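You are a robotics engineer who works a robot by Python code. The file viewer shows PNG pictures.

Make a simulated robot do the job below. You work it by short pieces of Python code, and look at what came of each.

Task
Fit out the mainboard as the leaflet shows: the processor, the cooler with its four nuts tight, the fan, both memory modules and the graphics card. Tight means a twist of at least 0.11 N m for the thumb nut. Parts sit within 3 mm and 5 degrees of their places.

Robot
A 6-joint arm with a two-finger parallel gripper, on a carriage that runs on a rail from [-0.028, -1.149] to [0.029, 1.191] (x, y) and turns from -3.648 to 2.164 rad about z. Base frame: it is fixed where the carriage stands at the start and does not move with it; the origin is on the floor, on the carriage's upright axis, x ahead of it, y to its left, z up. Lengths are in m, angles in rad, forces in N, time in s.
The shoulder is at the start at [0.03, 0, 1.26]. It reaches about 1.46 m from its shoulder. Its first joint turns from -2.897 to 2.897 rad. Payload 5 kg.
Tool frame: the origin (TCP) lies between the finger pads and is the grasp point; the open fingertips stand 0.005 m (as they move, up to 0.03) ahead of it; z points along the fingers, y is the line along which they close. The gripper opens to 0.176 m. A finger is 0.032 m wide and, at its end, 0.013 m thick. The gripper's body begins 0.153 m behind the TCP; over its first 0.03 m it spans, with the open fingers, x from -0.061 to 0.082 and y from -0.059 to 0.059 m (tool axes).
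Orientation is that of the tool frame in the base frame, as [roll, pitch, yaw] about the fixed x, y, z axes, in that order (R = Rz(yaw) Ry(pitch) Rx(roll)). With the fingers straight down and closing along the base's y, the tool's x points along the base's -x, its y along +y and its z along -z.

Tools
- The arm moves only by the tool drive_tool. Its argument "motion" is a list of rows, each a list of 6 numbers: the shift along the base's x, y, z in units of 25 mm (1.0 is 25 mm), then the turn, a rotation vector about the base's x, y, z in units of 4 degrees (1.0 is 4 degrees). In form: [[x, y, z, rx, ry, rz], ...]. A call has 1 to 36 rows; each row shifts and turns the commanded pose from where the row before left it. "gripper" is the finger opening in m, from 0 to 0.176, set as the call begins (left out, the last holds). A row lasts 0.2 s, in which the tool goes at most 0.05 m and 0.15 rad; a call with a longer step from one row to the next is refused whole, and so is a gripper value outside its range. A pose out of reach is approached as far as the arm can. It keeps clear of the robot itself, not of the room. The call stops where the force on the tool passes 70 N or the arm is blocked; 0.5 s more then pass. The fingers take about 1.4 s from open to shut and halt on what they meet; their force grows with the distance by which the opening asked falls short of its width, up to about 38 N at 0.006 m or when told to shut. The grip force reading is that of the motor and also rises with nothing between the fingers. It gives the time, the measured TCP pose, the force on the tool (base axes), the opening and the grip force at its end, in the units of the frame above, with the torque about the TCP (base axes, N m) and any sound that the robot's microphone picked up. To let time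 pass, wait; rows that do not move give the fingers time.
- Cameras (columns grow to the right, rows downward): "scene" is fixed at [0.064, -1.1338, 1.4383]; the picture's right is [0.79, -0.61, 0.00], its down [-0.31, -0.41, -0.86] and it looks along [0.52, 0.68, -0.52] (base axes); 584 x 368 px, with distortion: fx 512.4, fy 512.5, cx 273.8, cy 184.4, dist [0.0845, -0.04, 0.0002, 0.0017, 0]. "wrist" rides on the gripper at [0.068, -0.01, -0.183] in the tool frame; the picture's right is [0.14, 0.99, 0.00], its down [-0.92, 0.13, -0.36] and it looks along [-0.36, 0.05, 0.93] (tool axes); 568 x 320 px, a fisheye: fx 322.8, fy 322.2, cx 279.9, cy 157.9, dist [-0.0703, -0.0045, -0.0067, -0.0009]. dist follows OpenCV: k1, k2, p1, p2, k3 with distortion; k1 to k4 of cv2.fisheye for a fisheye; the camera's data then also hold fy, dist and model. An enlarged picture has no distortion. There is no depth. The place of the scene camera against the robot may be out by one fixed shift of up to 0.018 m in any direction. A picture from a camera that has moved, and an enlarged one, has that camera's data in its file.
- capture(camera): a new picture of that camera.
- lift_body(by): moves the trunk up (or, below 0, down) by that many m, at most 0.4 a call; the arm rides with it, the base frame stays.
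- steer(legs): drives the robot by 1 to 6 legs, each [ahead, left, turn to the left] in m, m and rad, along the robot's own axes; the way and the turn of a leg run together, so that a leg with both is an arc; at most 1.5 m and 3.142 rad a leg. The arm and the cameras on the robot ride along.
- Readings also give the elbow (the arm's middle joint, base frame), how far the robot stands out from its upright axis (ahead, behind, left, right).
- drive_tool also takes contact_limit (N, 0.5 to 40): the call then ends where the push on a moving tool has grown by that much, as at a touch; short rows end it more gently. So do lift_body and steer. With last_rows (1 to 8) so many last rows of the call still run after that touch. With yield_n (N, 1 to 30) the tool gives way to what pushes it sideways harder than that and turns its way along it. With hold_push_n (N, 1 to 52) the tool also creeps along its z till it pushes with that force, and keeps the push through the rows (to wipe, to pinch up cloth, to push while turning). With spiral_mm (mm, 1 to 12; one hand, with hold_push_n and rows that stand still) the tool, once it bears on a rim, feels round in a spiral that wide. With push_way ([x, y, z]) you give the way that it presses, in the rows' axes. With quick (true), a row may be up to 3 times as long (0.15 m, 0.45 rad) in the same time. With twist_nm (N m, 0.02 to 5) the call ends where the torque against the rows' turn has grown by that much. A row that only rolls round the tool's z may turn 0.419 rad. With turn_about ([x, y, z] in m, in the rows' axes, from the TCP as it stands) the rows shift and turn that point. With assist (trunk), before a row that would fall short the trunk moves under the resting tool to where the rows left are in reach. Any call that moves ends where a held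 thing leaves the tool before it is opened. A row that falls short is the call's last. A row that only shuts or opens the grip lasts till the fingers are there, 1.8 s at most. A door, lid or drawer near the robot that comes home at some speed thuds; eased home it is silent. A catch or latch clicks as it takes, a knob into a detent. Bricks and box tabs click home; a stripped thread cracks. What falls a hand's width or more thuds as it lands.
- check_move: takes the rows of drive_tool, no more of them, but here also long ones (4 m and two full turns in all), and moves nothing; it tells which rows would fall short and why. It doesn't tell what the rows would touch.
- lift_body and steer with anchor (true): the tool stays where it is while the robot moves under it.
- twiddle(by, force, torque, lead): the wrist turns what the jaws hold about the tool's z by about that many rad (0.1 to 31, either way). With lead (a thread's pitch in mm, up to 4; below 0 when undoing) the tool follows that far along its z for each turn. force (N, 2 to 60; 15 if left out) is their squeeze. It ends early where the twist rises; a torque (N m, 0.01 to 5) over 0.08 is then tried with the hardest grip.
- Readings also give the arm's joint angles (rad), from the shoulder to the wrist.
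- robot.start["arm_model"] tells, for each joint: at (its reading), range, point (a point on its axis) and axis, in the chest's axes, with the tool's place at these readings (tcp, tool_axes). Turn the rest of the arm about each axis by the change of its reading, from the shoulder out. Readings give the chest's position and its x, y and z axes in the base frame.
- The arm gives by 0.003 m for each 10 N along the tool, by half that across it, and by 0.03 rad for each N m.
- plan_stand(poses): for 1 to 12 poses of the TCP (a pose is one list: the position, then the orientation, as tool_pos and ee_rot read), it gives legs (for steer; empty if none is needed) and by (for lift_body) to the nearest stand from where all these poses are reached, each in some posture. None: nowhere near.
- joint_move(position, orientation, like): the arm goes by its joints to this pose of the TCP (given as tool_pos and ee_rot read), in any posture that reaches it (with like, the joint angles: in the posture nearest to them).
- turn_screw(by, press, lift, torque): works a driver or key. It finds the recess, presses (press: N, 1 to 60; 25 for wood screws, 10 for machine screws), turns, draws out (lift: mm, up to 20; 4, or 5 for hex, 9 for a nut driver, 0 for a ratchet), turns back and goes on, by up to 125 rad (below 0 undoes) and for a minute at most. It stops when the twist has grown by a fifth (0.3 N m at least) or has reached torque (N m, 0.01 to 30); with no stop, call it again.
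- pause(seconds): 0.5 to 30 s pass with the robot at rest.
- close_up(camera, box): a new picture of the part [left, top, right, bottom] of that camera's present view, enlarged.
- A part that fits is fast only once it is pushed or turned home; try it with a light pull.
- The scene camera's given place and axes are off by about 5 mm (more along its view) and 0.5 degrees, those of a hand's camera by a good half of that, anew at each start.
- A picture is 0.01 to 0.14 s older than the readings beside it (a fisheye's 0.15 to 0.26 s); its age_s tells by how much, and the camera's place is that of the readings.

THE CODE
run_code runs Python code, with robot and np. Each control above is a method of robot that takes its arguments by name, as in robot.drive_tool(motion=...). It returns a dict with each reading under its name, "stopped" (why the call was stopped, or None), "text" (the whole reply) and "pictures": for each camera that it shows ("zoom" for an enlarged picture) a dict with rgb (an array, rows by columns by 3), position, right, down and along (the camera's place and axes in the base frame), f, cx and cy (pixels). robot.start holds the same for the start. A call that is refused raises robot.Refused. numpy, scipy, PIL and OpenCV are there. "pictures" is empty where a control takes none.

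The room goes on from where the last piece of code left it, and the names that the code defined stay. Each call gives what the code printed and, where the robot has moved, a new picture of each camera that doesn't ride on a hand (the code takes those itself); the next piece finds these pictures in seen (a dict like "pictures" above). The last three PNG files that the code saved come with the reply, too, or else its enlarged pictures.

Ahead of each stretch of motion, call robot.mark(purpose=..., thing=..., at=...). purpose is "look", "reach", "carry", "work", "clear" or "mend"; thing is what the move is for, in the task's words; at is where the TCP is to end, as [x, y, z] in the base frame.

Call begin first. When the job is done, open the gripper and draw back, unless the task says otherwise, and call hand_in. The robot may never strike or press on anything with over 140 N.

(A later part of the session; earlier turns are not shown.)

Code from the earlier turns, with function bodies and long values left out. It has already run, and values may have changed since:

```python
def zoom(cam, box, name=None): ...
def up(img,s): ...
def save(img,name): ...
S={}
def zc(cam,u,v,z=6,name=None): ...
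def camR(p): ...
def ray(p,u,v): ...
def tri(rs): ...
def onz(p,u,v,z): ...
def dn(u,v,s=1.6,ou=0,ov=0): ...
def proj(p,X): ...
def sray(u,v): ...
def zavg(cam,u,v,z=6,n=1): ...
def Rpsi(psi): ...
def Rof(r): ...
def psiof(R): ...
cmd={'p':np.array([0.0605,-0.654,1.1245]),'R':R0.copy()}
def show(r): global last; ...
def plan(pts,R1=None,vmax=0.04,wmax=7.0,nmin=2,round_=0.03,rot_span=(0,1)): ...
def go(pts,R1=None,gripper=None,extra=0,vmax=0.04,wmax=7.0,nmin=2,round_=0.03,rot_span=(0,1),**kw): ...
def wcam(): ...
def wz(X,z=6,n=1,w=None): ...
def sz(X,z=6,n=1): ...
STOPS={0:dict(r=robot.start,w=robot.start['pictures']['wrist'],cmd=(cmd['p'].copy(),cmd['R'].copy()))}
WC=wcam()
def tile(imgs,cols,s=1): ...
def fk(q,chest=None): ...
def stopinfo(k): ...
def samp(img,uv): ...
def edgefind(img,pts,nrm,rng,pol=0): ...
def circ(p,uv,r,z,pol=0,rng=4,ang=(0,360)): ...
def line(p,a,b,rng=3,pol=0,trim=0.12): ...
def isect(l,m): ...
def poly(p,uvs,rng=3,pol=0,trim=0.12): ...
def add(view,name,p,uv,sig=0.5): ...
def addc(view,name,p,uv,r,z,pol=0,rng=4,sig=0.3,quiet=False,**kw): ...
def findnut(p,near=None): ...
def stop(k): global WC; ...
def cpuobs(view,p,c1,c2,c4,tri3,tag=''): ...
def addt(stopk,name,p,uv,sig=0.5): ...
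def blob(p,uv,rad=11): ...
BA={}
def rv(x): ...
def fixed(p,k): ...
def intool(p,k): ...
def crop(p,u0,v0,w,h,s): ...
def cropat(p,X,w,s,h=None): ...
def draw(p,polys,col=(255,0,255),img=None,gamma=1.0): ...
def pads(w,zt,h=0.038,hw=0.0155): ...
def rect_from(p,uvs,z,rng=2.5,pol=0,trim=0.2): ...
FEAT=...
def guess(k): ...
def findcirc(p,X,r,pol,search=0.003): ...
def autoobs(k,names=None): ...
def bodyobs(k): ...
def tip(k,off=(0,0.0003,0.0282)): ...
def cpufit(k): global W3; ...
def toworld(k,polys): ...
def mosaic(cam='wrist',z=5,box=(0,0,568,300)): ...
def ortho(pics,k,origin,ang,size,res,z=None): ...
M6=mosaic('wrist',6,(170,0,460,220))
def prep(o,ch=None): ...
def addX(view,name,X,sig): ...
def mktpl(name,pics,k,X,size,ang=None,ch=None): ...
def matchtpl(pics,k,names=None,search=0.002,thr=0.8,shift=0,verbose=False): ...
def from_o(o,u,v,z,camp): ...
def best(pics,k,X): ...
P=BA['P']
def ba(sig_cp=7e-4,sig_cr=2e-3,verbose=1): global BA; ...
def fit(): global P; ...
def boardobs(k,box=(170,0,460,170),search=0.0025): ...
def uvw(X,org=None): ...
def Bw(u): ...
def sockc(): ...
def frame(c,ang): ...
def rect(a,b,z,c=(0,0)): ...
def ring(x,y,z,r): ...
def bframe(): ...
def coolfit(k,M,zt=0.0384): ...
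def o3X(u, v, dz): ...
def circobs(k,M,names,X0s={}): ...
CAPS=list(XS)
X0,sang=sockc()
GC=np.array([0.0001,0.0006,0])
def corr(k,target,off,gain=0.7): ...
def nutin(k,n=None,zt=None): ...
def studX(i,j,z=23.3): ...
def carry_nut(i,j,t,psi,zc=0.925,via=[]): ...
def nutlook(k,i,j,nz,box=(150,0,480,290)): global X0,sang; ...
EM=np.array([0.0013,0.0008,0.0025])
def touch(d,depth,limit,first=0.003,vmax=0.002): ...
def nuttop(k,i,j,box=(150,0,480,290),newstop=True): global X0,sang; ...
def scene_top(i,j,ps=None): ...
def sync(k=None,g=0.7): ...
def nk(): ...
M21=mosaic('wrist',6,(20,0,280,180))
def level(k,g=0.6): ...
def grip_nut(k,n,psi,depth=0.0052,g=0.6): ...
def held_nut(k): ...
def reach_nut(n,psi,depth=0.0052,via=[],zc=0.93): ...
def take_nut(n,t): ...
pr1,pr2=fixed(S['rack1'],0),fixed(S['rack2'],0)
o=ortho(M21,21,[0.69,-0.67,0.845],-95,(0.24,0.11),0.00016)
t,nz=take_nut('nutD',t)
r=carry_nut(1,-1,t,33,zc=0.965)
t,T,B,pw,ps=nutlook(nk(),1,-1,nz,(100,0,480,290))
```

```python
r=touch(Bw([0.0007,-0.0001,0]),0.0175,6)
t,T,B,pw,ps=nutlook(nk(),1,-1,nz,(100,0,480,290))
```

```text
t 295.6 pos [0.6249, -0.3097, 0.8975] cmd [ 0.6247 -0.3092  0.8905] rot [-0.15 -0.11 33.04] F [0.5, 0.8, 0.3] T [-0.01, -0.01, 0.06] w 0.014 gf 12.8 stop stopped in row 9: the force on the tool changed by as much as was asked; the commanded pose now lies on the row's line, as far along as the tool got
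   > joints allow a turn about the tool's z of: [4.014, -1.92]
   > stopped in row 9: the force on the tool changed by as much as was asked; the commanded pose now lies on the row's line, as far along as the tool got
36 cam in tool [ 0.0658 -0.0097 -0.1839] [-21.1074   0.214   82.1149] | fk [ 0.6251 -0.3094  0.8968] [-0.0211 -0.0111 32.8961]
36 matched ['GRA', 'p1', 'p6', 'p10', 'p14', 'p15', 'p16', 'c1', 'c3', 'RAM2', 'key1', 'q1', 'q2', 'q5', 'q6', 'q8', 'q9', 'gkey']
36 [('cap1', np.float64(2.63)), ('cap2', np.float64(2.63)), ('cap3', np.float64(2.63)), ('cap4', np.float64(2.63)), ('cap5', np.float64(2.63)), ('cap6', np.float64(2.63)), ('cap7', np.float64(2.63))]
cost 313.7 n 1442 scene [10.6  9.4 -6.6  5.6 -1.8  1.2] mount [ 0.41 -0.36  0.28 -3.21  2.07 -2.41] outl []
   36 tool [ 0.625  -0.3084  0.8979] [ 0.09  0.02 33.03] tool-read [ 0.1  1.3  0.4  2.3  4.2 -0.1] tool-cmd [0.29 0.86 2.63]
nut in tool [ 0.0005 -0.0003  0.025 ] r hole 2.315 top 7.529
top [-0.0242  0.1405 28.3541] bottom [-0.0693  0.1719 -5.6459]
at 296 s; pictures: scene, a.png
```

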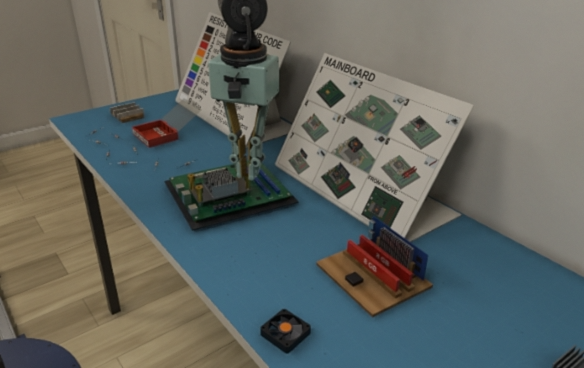

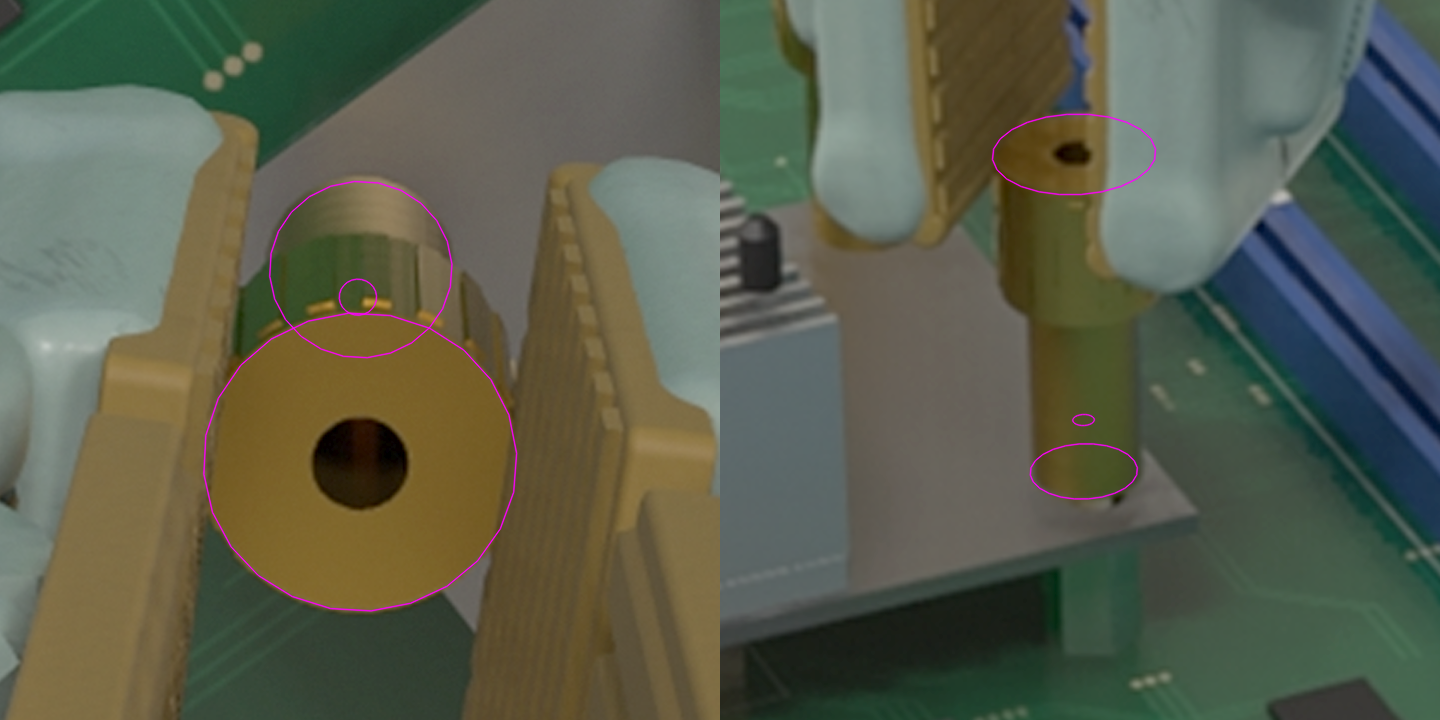

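```python
robot.mark(purpose='work',thing='thumb nut',at=(cmd['p']).tolist())
r=robot.twiddle(by=31,force=15,torque=0.17,lead=0.02); show(r); print(r['joint angles'])
pw,ps=nuttop(nk(),1,-1,(100,0,480,290)); scene_top(1,-1,ps); sync()
k=max(STOPS); Fb=bframe(); W37=wz(Fb([0,0,46]),4,2); S37=sz(Fb([0,0,40]),6,3)
mod=[Fb(ring(25*i,25*j,z,r_)) for i in(-1,1) for j in(-1,1) for z,r_ in((44,1.9),(49,1.9))]
save(tile([draw(fixed(W37,k),mod,gamma=.7),draw(fixed(S37,k),mod,gamma=.7)],2,1.4),'b.png')
```

```text
t 360.0 pos [0.6232, -0.3085, 0.8941] cmd [ 0.6247 -0.3092  0.8952] rot [  -0.03    0.11 -128.43] F [-0.6, -0.1, -0.2] T [0.03, 0.0, 0.0] w 0.0219 gf 0.1 stop the twist at the wrist rose to the torque asked for
   > mean force: [-0.34, 0.0, 0.09]
   > fingers rolled: 25.272
   > strokes: 10
   > stopped: the twist at the wrist rose to the torque asked for
[0.483, 0.82, 0.0, 2.059, 0.012, 0.265, 1.745]
37 cam in tool [ 0.0693 -0.0096 -0.1846] [-21.0763  -0.1956  81.9675] | fk [ 0.6244 -0.3102  0.8938] [  -0.1776    0.1491 -128.3107]
37 matched ['GRA', 'p1', 'p2', 'p6', 'p7', 'p10', 'p11', 'p12', 'p13', 'p14', 'p15', 'p16', 'c1', 'RAM2', 'key1', 'key2', 'q1', 'q2', 'q4', 'q9', 'gkey']
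37 [('cap7', np.float64(2.68))]
cost 327.0 n 1486 scene [10.7  9.4 -6.6  5.6 -1.8  1.3] mount [ 0.41 -0.3   0.24 -3.12  2.11 -2.51] outl []
   37 tool [ 0.6236 -0.3086  0.8941] [  -0.17    0.19 -128.38] tool-read [ 0.4 -0.1 -0.   2.5  1.1  0.9] tool-cmd [-1.11  0.65 -1.18]
nut top over plate (axis) 34.42 off 0.14 | by size 34.36 tips [-0.0965 -0.311  28.2363]
scene: top over plate 34.08 off 0.26 (score 92 r 2.11)
at 360 s; pictures: scene, a.png, b.png
```

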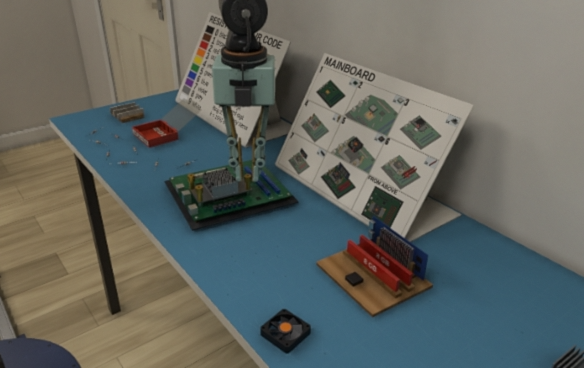

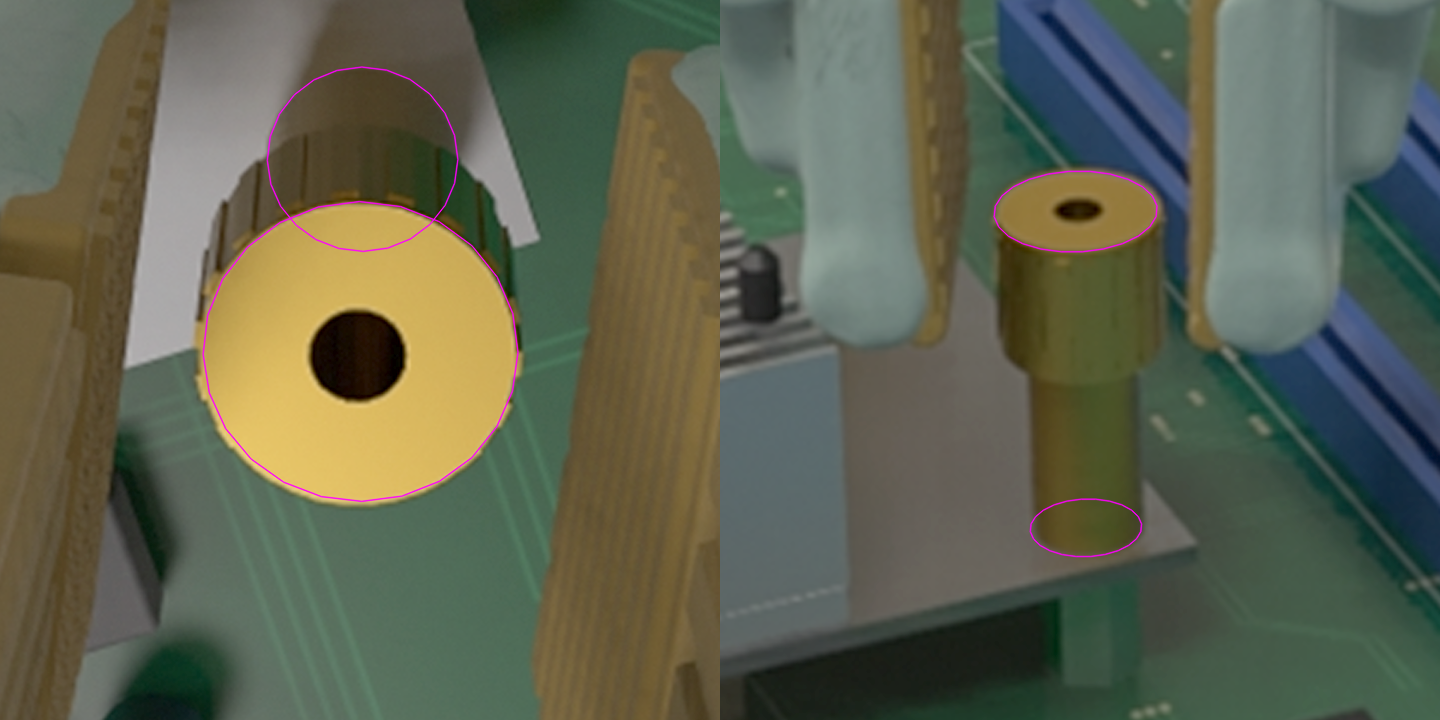

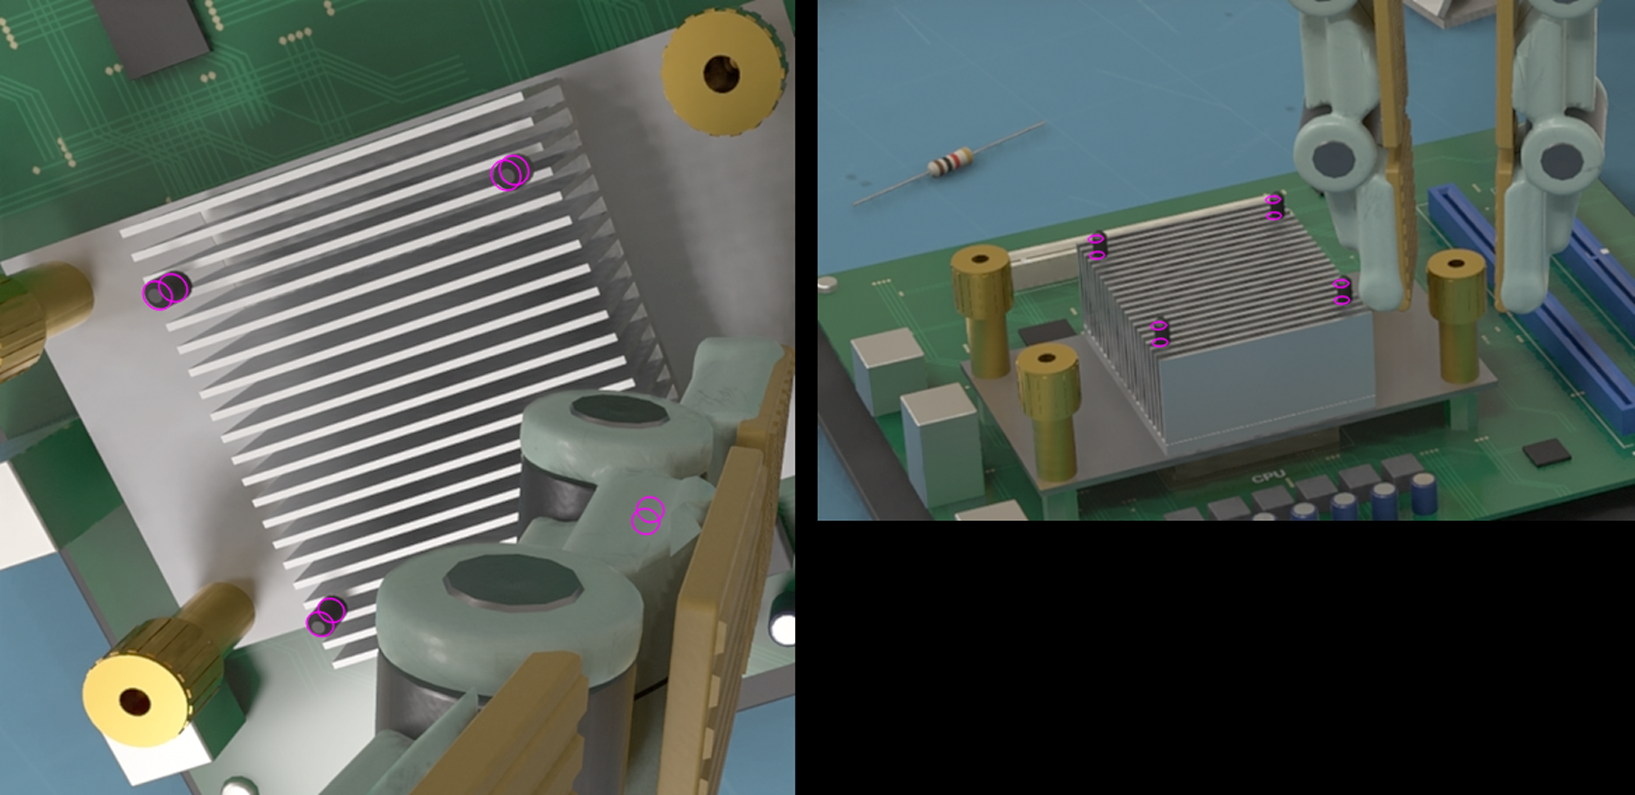

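```python
k=37; pw=fixed(W37,k); ps=fixed(S37,k); org=Fb([0,0,0])
d14=lambda u,v,ou=0:dn(u,v,1.4,ou)
for n,a,b in(('fin far-left',(120,231),(1078,243)),):
    X,e=tri([ray(pw,*d14(*a)),ray(ps,*d14(*b,584))]); print(n,uvw(X,org)*1e3,e)
o=ortho([W37],k,Fb([0,0,43.9]),sang,(0.09,0.08),0.0001)
mod=[Fb(rect(29,34,43.9))]
Pt,Rt=BA['tool'][k]
fing=[[Pt+Rt@(GC+[x,s*y,0.029]) for x,y in((-.016,.0075),(.016,.0075),(.016,.0205),(-.016,.0205))] for s in(1,-1)]
print([np.round(uvw(np.array(f),org)[:,:]*1e3,1).tolist() for f in fing])
PEG=[]
for i,j in((-1,1),(1,1),(-1,-1)):
    X=Fb([25*i,25*j,50.5]); uv,s=findcirc(pw,X,.0008,[-1,0,0],0.001); c,rr,e=circ(pw,uv,.0008,X[2],[-1,0,0],1.5); print(i,j,uvw(onz(pw,*c,X[2]),org)*1e3,rr,e)
q=cropat(ps,Fb([0,0,46]),225,4,200)
save(tile([draw(o,mod+fing,gamma=.7),draw(q,mod+[Fb(ring(25*i+.4,25*j,50.5,.8)) for i in(-1,1) for j in(-1,1)],gamma=.6)],2),'a.png')
```

```text
fin far-left [-27.6929  33.8242  43.968 ] [np.float64(0.0004908205218700182), np.float64(0.000490820521869835)]
[[[55.6, -46.0, 43.8], [69.7, -17.3, 43.9], [81.4, -23.0, 43.8], [67.2, -51.7, 43.7]], [[42.1, -39.3, 43.8], [56.3, -10.6, 43.9], [44.6, -4.9, 44.0], [30.4, -33.6, 43.8]]]
-1 1 [-24.5235  25.1218  50.5   ] 0.0008952720918942492 0.03725404626997164
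1 1 [25.5176 24.9088 50.5   ] 0.0009051535477522783 0.017454202605018287
-1 -1 [-24.6972 -24.929   50.5   ] 0.0008832295274963574 0.06428555894192231
at 360 s; pictures: a.png
```

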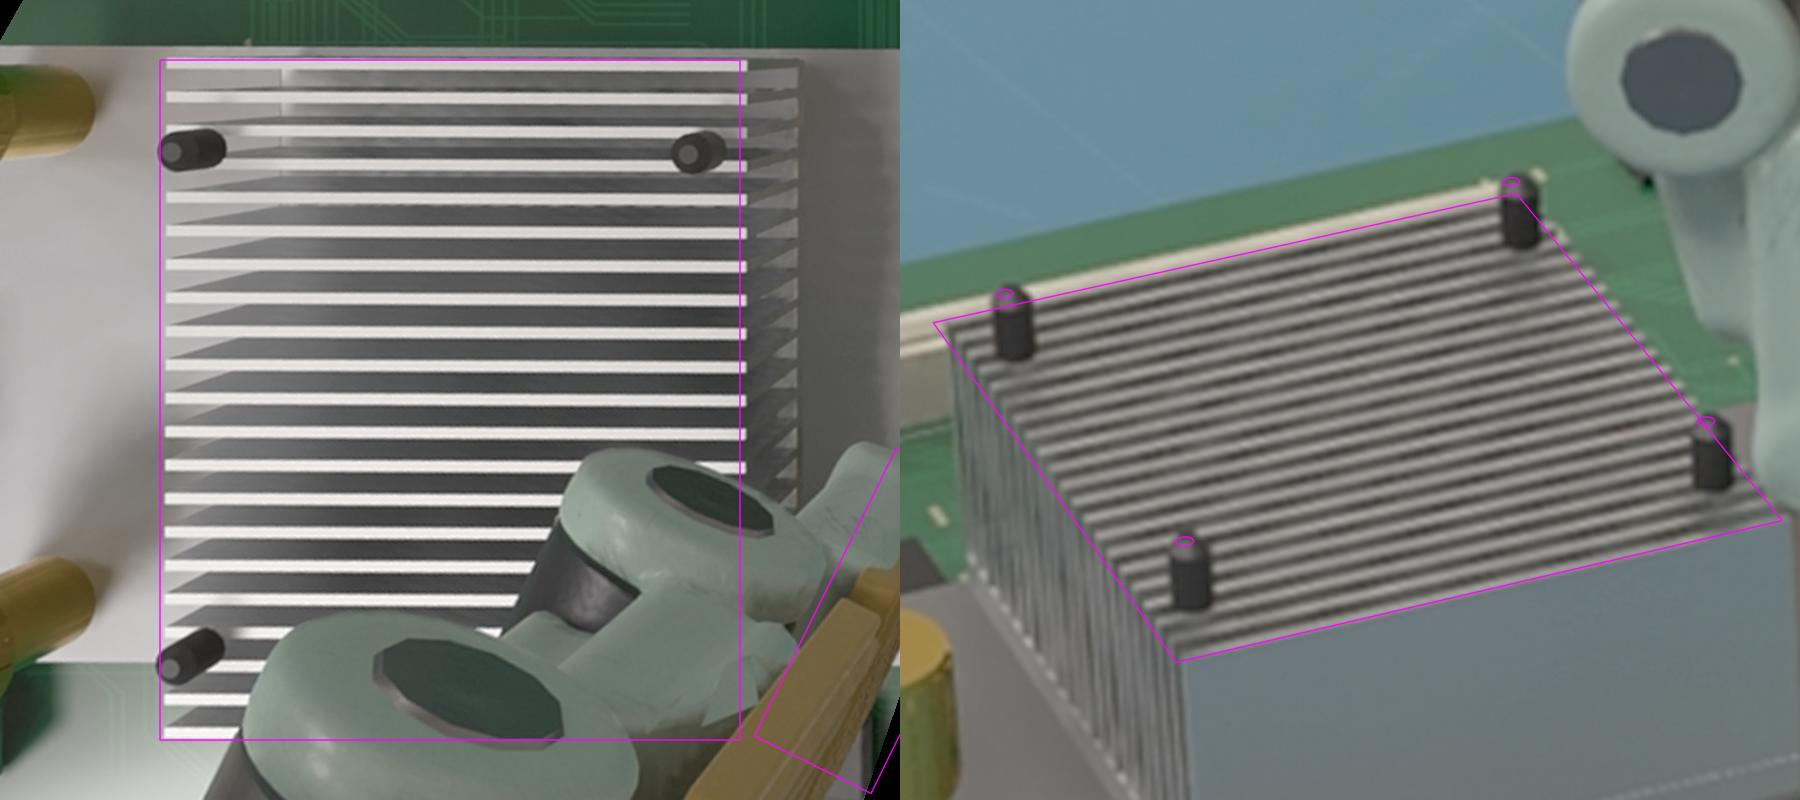

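```python
fc=np.mean([P['fan'+c] for c in 'ABCD'],0); e=(P['fanB']-P['fanA'])+(P['fanC']-P['fanD']); fang=np.degrees(np.arctan2(e[1],e[0])); print(fc,fang)
Rf=Rpsi(fang); tgt=fc-Rf@(GC+[0,0,0.0297-0.0105])-EM
robot.mark(purpose='reach',thing='fan',at=tgt.tolist())
r=go([np.r_[cmd['p'][:2],0.94],np.r_[tgt[:2],0.925],tgt],Rf,gripper=0.022,vmax=0.035,round_=0.04,rot_span=(0.08,0.85)) if False else None
r=go(cmd['p']+[0,0,0.022],vmax=0.012)
r=go([np.r_[cmd['p'][:2]*0.85+tgt[:2]*0.15,0.935],np.r_[tgt[:2],0.91],tgt],Rf,gripper=0.078,vmax=0.035,round_=0.05,rot_span=(0.0,0.8))
k=nk(); stop(k); autoobs(k); bodyobs(k); fit(); fc=np.mean([P['fan'+c] for c in 'ABCD'],0)
Pt,Rt=BA['tool'][k]; fan_in=Rt.T@(fc-Pt); print('fan in tool',fan_in-GC)
save(tile([WC['rgb'],sz(fc)['rgb']],2,1.2),'a.png')
```

```text
[ 0.4485 -0.6642  0.8142] -79.75408696103827
t 360.9 pos [0.6239, -0.3102, 0.915] cmd [ 0.6223 -0.3094  0.9136] rot [  -0.03    0.23 -128.43] F [0.8, 0.1, -1.3] T [0.02, 0.06, -0.01] w 0.0219 gf 0.0 stop None
   > joints allow a turn about the tool's z of: [1.222, -4.712]
t 364.5 pos [0.4473, -0.6674, 0.835] cmd [ 0.4467 -0.6652  0.8309] rot [  0.02   0.23 -79.68] F [0.2, -0.7, 0.7] T [-0.03, 0.03, 0.01] w 0.0782 gf 0.0 stop None
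   > joints allow a turn about the tool's z of: [2.618, -3.316]
38 cam in tool [ 0.0693 -0.0069 -0.1839] [-21.2696  -0.0772  82.0337] | fk [ 0.4484 -0.6668  0.8337] [ -0.0765   0.1906 -79.6331]
seen ['fanA', 'fanB', 'fanC', 'fanD', 'fanO']
body ['bs0', 'bs1', 'bs2', 'bs3']
cost 332.3 n 1504 scene [10.6  9.5 -6.6  5.5 -1.9  1.3] mount [ 0.42 -0.26  0.23 -3.04  2.11 -2.53] outl []
   38 tool [ 0.4479 -0.6667  0.8348] [ -0.14   0.22 -79.67] tool-read [ 0.6  0.7 -0.2 -0.7  2.8  0.1] tool-cmd [ 1.18 -1.47  3.87]
fan in tool [0.0021 0.0006 0.0205]
at 364 s; pictures: scene, a.png
```

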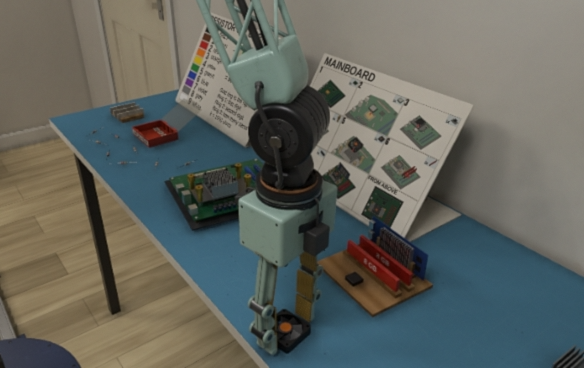

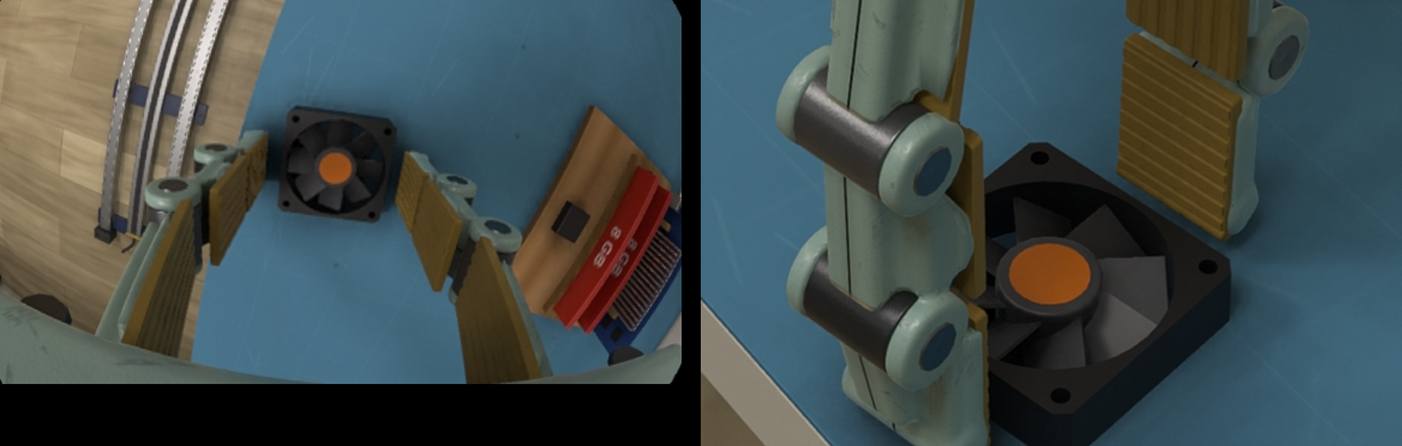

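```python
r=robot.drive_tool(motion=[[0]*6],gripper=0.052); show(r); assert 0.056<r['width']<0.062
for c in 'ABCDO': FEAT.pop('fan'+c)
Fb=bframe(); Rf=Rpsi(sang-0.2-90); fan_in[1]=GC[1]-0.0002
hov=Fb([0.45,0,50.5+15+4])-Rf@fan_in-EM
robot.mark(purpose='carry',thing='fan',at=(hov-[0,0,0.0105]).tolist())
r=go([np.r_[cmd['p'][:2],0.93],np.r_[hov[:2],0.94],hov],Rf,vmax=0.03,round_=0.045,rot_span=(0.15,0.8),extra=3)
def fanlook(zt=0.0205):
    global X0,sang,Fb
    k=nk(); stop(k); M=boardobs(k,(150,0,480,290)); circobs(k,M,CAPS); fit(); X0,sang=sockc(); Fb=bframe(); H=[];C=[];T=[]
    for i,j in((1,1),(1,-1),(-1,-1),(-1,1)):
        X=np.array([fan_in[0]+0.025*i,fan_in[1]+0.025*j,zt]); p=intool(wz(tip(k,X),6,2),k); uv,s=findcirc(p,X,.0022,[1,0,0],0.003); c,rr,e=circ(p,uv,.0022,zt,[1,0,0],2); H.append(onz(p,*c,zt)); C.append((p,c)); T.append(Fb([0.45+25*j+0.087*i,25*i-0.087*j,58.9]))
    H=np.array(H); L=np.linalg.norm(np.roll(H,-1,0)-H,axis=1); z2=p['position'][2]+(zt-p['position'][2])*0.05004/L.mean(); print('sides',L*1e3,'z',z2)
    H=np.array([onz(p,*c,z2) for p,c in C]); D=np.array([uvw(tip(k,h),t_) for h,t_ in zip(H,T)])*1e3; print(D,D.mean(0))
    save(tile([wz(Fb([0,0,58]),4)['rgb'],sz(Fb([0,0,50]),6,2)['rgb']],2,1.4),'a.png'); return k,D
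k,D=fanlook()
```

```text
t 365.6 pos [0.4481, -0.6676, 0.8344] cmd [ 0.4467 -0.6652  0.8309] rot [  0.02   0.11 -79.68] F [-1.0, -0.2, -0.5] T [-0.02, 0.05, 0.01] w 0.06 gf 36.3 stop None
   > mean force: [0.1, -0.07, 0.32]
   > joints allow a turn about the tool's z of: [2.618, -3.316]
t 370.3 pos [0.5762, -0.2761, 0.9122] cmd [ 0.5737 -0.2723  0.9088] rot [  -0.32    0.11 -102.02] F [0.5, 0.4, -0.5] T [0.02, 0.01, 0.02] w 0.06 gf 36.8 stop None
   > mean force: [0.3, 0.15, -0.45]
   > joints allow a turn about the tool's z of: [1.745, -4.363]
39 cam in tool [ 0.0688 -0.0099 -0.1837] [-21.1192   0.0853  82.0851] | fk [ 0.5757 -0.2755  0.9118] [  -0.2803    0.1883 -101.9108]
39 matched ['GRA', 'p1', 'p2', 'p4', 'p5', 'p7', 'p9', 'p10', 'p11', 'p13', 'p14', 'p15', 'p16', 'c1', 'c2', 'c3', 'key1', 'key2', 'q2', 'q4', 'q9', 'gkey']
39 [('cap1', np.float64(2.66)), ('cap6', np.float64(2.61)), ('cap7', np.float64(2.61))]
cost 338.6 n 1554 scene [10.6  9.5 -6.6  5.5 -1.9  1.3] mount [ 0.44 -0.3   0.22 -3.08  2.17 -2.5 ] outl []
   39 tool [ 0.5757 -0.2748  0.9126] [  -0.22    0.22 -101.99] tool-read [-0.5  1.3  0.4  1.4 -2.   0.6] tool-cmd [ 2.04 -2.52  3.81]
sides [53.1396 51.4126 50.1066 50.1063] z 0.015916910467692252
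[[ 0.4905 -2.0905 16.5305]
 [-1.4437 -1.2533 16.7365]
 [ 1.7611 -1.4178 16.5363]
 [ 0.7401 -1.0695 16.3463]] [ 0.387  -1.4578 16.5374]
at 370 s; pictures: scene, a.png
```

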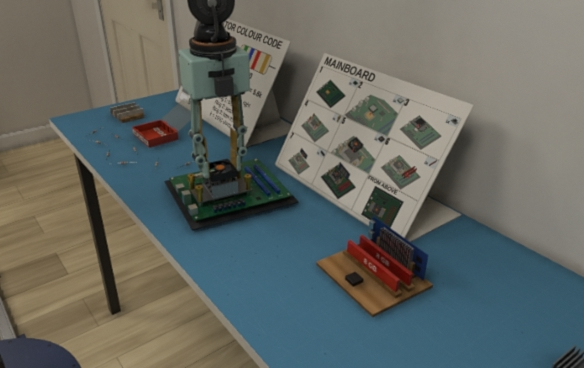

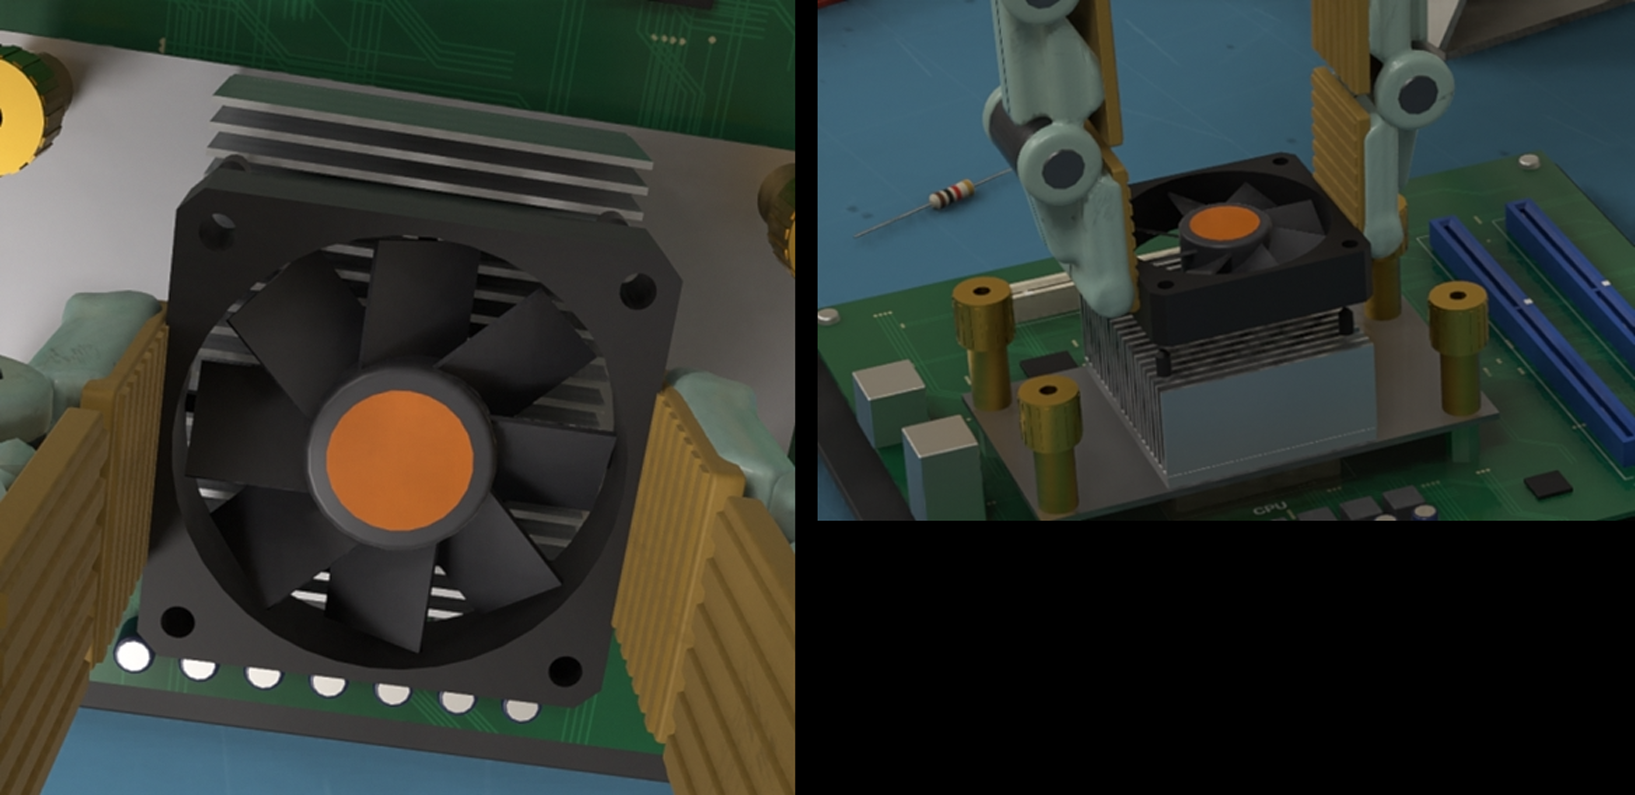

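```python
def fanmeas(k,zt=0.0205):
    H=[];C=[];T=[]
    for i,j,r_,pol in((0,0,.0091,[-1,0,0]),(-1,-1,.0022,[1,0,0]),(-1,1,.0022,[1,0,0])):
        X=np.array([fan_in[0]+0.025*i,fan_in[1]+0.025*j,zt]); p=intool(wz(tip(k,X),6,2),k); uv,s=findcirc(p,X,r_,pol,0.003); c,rr,e=circ(p,uv,r_,zt,pol,2); H.append(onz(p,*c,zt+(0.0004 if i==0 else 0))); T.append(Fb([0.45+25*j+0.087*i,25*i-0.087*j,58.9]))
    D=np.array([uvw(tip(k,h),t_) for h,t_ in zip(H,T)])*1e3; print(D,'side',np.linalg.norm(H[1]-H[2]),'hub in tool',H[0]); return D
def fanlook():
    global X0,sang,Fb
    k=nk(); stop(k); M=boardobs(k,(150,0,480,290)); circobs(k,M,CAPS); fit(); X0,sang=sockc(); Fb=bframe(); D=fanmeas(k)
    save(tile([wz(Fb([0,0,58]),4)['rgb'],sz(Fb([0,0,50]),6,2)['rgb']],2,1.4),'a.png'); return k,D
D=fanmeas(k); m=D.mean(0)
level(k,0.4); p0=cmd['p'].copy(); d=Bw([-m[0]/1e3+0.0003,-m[1]/1e3-0.0004,0]); print(d)
r=go([p0+d+[0,0,-0.002],p0+d+[0,0,-0.0145]],Rf,vmax=0.0015,round_=0.001,rot_span=(0,0.25),contact_limit=8)
if r['stopped']: cmd['p'][2]=r['tool_pos'][2]-0.0035
k,D=fanlook()
```

```text
[[ 1.2713 -3.1747 11.5443]
 [ 1.3921 -3.4546 11.9469]
 [ 1.4959 -3.1012 11.7526]] side 0.05010448940687043 hub in tool [0.002  0.0004 0.0209]
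[-0.0005  0.003   0.    ]
t 372.5 pos [0.5767, -0.271, 0.9068] cmd [ 0.5732 -0.2693  0.8943] rot [  -0.03    0.17 -102.02] F [0.6, 0.2, 0.2] T [0.0, -0.03, -0.01] w 0.06 gf 36.8 stop stopped in row 8: the force on the tool changed by as much as was asked; the commanded pose now lies on the row's line, as far along as the tool got
   > joints allow a turn about the tool's z of: [1.745, -4.363]
   > stopped in row 8: the force on the tool changed by as much as was asked; the commanded pose now lies on the row's line, as far along as the tool got
40 cam in tool [ 0.0701 -0.0101 -0.1837] [-21.3399   0.0676  82.0218] | fk [ 0.5764 -0.2704  0.9065] [  -0.0073    0.1039 -101.9694]
40 matched ['GRA', 'p1', 'p2', 'p4', 'p5', 'p6', 'p7', 'p9', 'p10', 'p11', 'p13', 'p14', 'p15', 'p16', 'c1', 'c2', 'c3', 'key1', 'key2', 'q2', 'q4', 'q9', 'gkey', 'c5']
40 [('cap1', np.float64(2.65)), ('cap2', np.float64(2.65)), ('cap3', np.float64(2.65)), ('cap4', np.float64(2.64)), ('cap5', np.float64(2.64)), ('cap6', np.float64(2.64)), ('cap7', np.float64(2.64))]
cost 346.7 n 1616 scene [10.6  9.5 -6.5  5.5 -1.9  1.2] mount [ 0.47 -0.35  0.2  -3.08  2.13 -2.47] outl []
   40 tool [ 0.5756 -0.2695  0.9071] [  -0.02    0.09 -101.94] tool-read [-1.1  1.5  0.3 -1.4  0.   1.4] tool-cmd [ 2.43 -0.22  3.83]
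[[0.1232 1.967  6.0704]
 [0.1895 1.7285 6.4393]
 [0.3489 2.0463 6.4225]] side 0.05015961234886111 hub in tool [0.002  0.0003 0.0209]
at 372 s; pictures: scene, a.png
```

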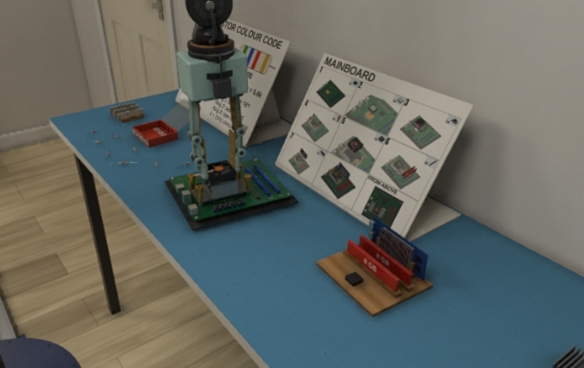

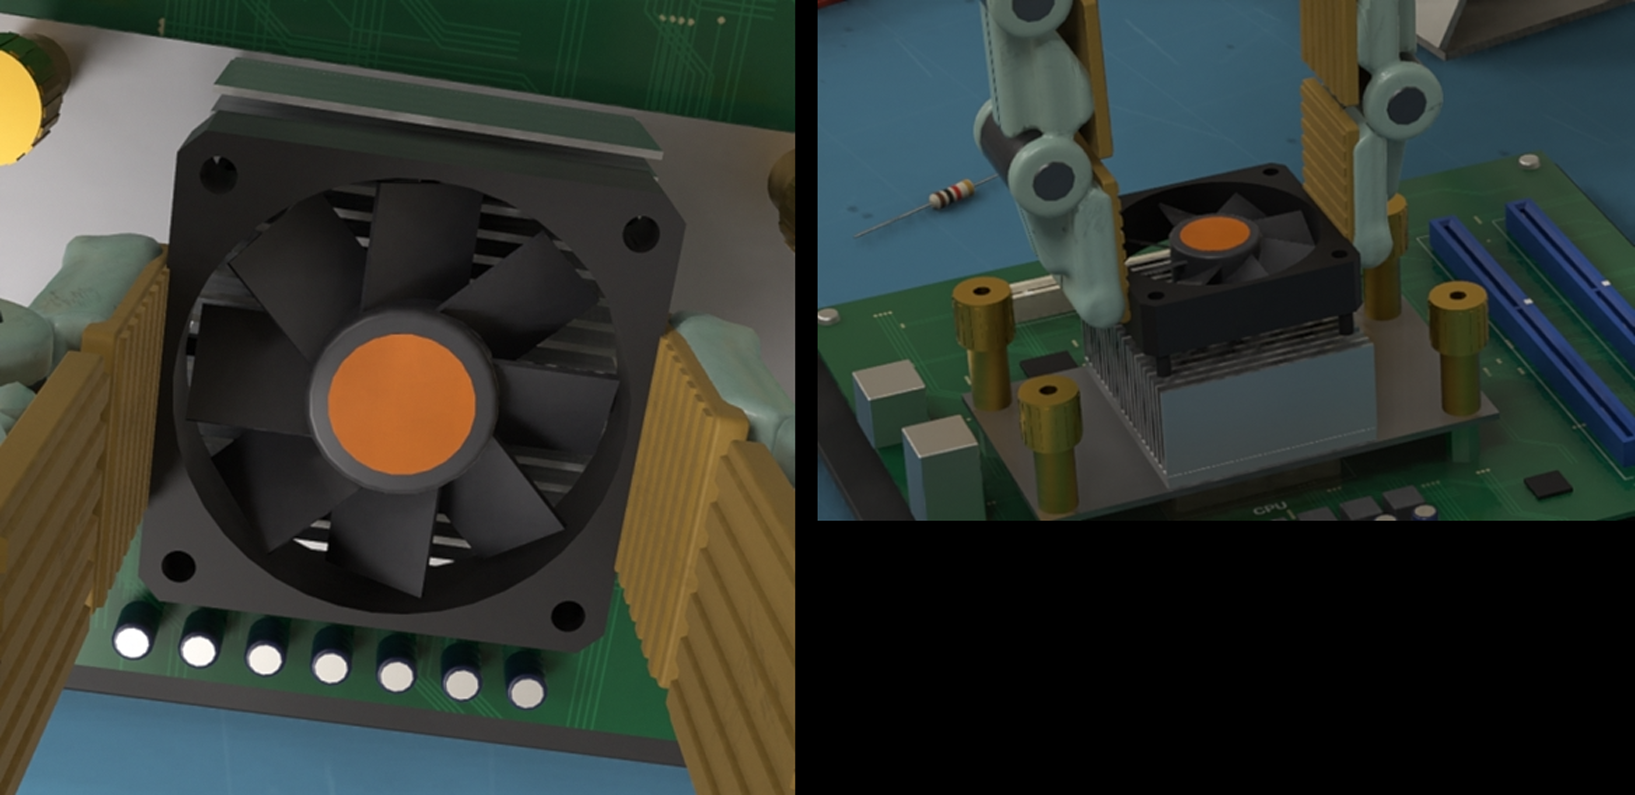

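```python
EM=np.array([0.0022,-0.0003,0.0036])
m=D.mean(0); d=Bw([-m[0]/1e3,-m[1]/1e3,0])
rows=[np.r_[d/3/0.025,0,0,0].tolist()]*3+[[0]*6]+[[0,0,-0.0012/0.025,0,0,0]]*10
r=robot.drive_tool(motion=rows,contact_limit=12); cmd['p']=cmd['p']+d+[0,0,-0.012]; show(r)
if r['stopped']: cmd['p'][2]=r['tool_pos'][2]-EM[2]
k,D=fanlook()
```

```text
t 375.4 pos [0.5754, -0.273, 0.9001] cmd [ 0.5726 -0.2711  0.8913] rot [  -0.03    0.06 -102.25] F [0.4, -0.6, -2.7] T [0.08, -0.03, -0.05] w 0.06 gf 37.0 stop stopped in row 12: the force on the tool changed by as much as was asked; the commanded pose now lies on the row's line, as far along as the tool got
   > joints allow a turn about the tool's z of: [1.745, -4.363]
   > heard: snap
   > stopped in row 12: the force on the tool changed by as much as was asked; the commanded pose now lies on the row's line, as far along as the tool got
41 cam in tool [ 0.0701 -0.0103 -0.1838] [-21.2019   0.1647  81.994 ] | fk [ 0.5758 -0.2721  0.8992] [   0.0438    0.0736 -102.2005]
41 matched ['GRA', 'p1', 'p2', 'p4', 'p5', 'p7', 'p9', 'p10', 'p11', 'p13', 'p14', 'p15', 'p16', 'c1', 'c2', 'c3', 'key1', 'key2', 'q2', 'q4', 'q9', 'gkey']
41 [('cap1', np.float64(2.65)), ('cap2', np.float64(2.65)), ('cap3', np.float64(2.64)), ('cap4', np.float64(2.64)), ('cap5', np.float64(2.64)), ('cap6', np.float64(2.64)), ('cap7', np.float64(2.64))]
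cost 354.1 n 1674 scene [10.6  9.5 -6.5  5.5 -1.9  1.2] mount [ 0.51 -0.36  0.19 -3.11  2.1  -2.53] outl []
   41 tool [ 0.5753 -0.2718  0.9002] [   0.04    0.02 -102.11] tool-read [-0.1  1.2  0.1 -0.9 -1.1  2.5] tool-cmd [ 2.74 -0.66  3.71]
[[ 0.3386 -0.287  -0.8666]
 [ 0.3154 -0.4524 -0.4925]
 [ 0.4488 -0.2381 -0.4606]] side 0.05013342820494146 hub in tool [0.0021 0.0004 0.0209]
at 375 s; pictures: scene, a.png
```

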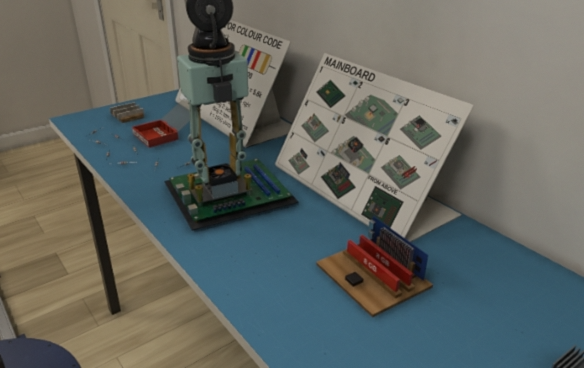

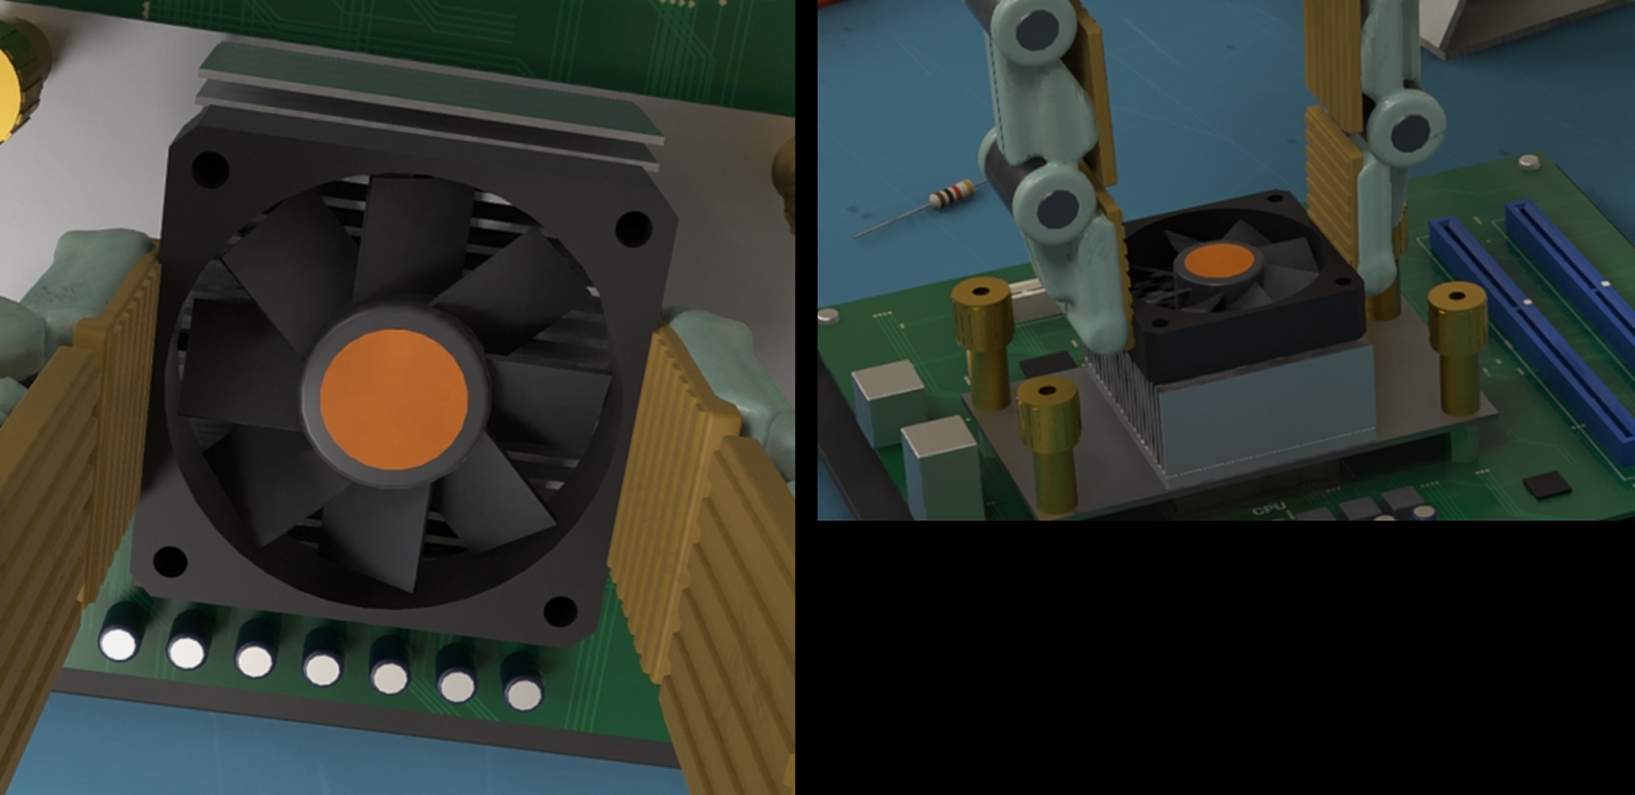

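```python
robot.mark(purpose='work',thing='fan',at=(cmd['p']+[0,0,0.0006]).tolist())
r=robot.drive_tool(motion=[[0,0,0.0006/0.025,0,0,0],[0]*6,[0]*6]); cmd['p'][2]+=0.0006; show(r)
o=ortho(M6,6,Fb([108,15,8.2]),sang+90,(0.16,0.045),0.0001); save(draw(o,[],gamma=.55),'a.png'); oslot=o
o=ortho(M6,6,Fb([6,96,10.5]),sang,(0.11,0.02),0.00007); save(draw(o,[],gamma=.8),'b.png'); ogfx=o
pr1,pr2=fixed(S['rack1'],0),fixed(S['rack2'],0); o=ortho(M21,21,[0.69,-0.67,0.845],-95,(0.24,0.11),0.00016); c21=BA['cam'][21][0]
def oray(u,v):
    d=onz(o,u,v,0.845)-c21; return c21,d/np.linalg.norm(d)
RK={}
for n,a,p,b in(('m1a',(236,552),pr1,dn(123,186)),('m1b',(1050,563),pr2,dn(1533,299,ou=584)),('m2a',(238,368),pr1,dn(241,137)),('m2b',(1052,379),pr2,dn(1655,240,ou=584)),('cardb',(1256,93),pr1,dn(878,323)),
               ('hsa',(478,184),pr1,dn(427,77)),('hsb',(1007,190),pr1,dn(708,283)),('cardlow',(972,264),pr1,dn(836,571))):
    RK[n],e=tri([oray(*a),ray(p,*b)]); print(n,RK[n],np.round(e,4))
for m in('m1','m2'):
    e=RK[m+'b']-RK[m+'a']; print(m,(RK[m+'a']+RK[m+'b'])/2,np.linalg.norm(e),np.degrees(np.arctan2(e[1],e[0])))
nrm=np.array([-e[1],e[0],0])/np.linalg.norm(e)
print({n:round((RK[n]-RK['m2a'])@nrm*1e3,1) for n in RK})
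```

```text
t 376.1 pos [0.5754, -0.2729, 0.9001] cmd [ 0.5726 -0.2711  0.8971] rot [   0.09    0.06 -102.25] F [2.9, -1.0, -2.8] T [0.07, -0.03, -0.04] w 0.06 gf 37.1 stop None
   > mean force: [4.41, 0.97, -3.89]
   > joints allow a turn about the tool's z of: [1.745, -4.363]
m1a [ 0.6649 -0.586   0.8402] [0. 0.]
m1b [ 0.6515 -0.7179  0.8411] [0.0002 0.0002]
m2a [ 0.6947 -0.5889  0.8404] [0. 0.]
m2b [ 0.6812 -0.7208  0.8411] [0. 0.]
cardb [ 0.7097 -0.7273  0.8735] [0.0001 0.0001]
hsa [ 0.7095 -0.6211  0.8669] [0.0001 0.0001]
hsb [ 0.7018 -0.6965  0.8672] [0. 0.]
cardlow [ 0.7102 -0.7279  0.8157] [0.0002 0.0002]
m1 [ 0.6582 -0.652   0.8407] 0.13262358780440991 -95.7980379506334
m2 [ 0.688  -0.6548  0.8408] 0.1325541297519726 -95.86718669237548
{'m1a': np.float64(-30.0), 'm1b': np.float64(-29.9), 'm2a': np.float64(0.0), 'm2b': np.float64(0.0), 'cardb': np.float64(29.0), 'hsa': np.float64(17.9), 'hsb': np.float64(18.1), 'cardlow': np.float64(29.6)}
at 376 s; pictures: scene, a.png, b.png
```

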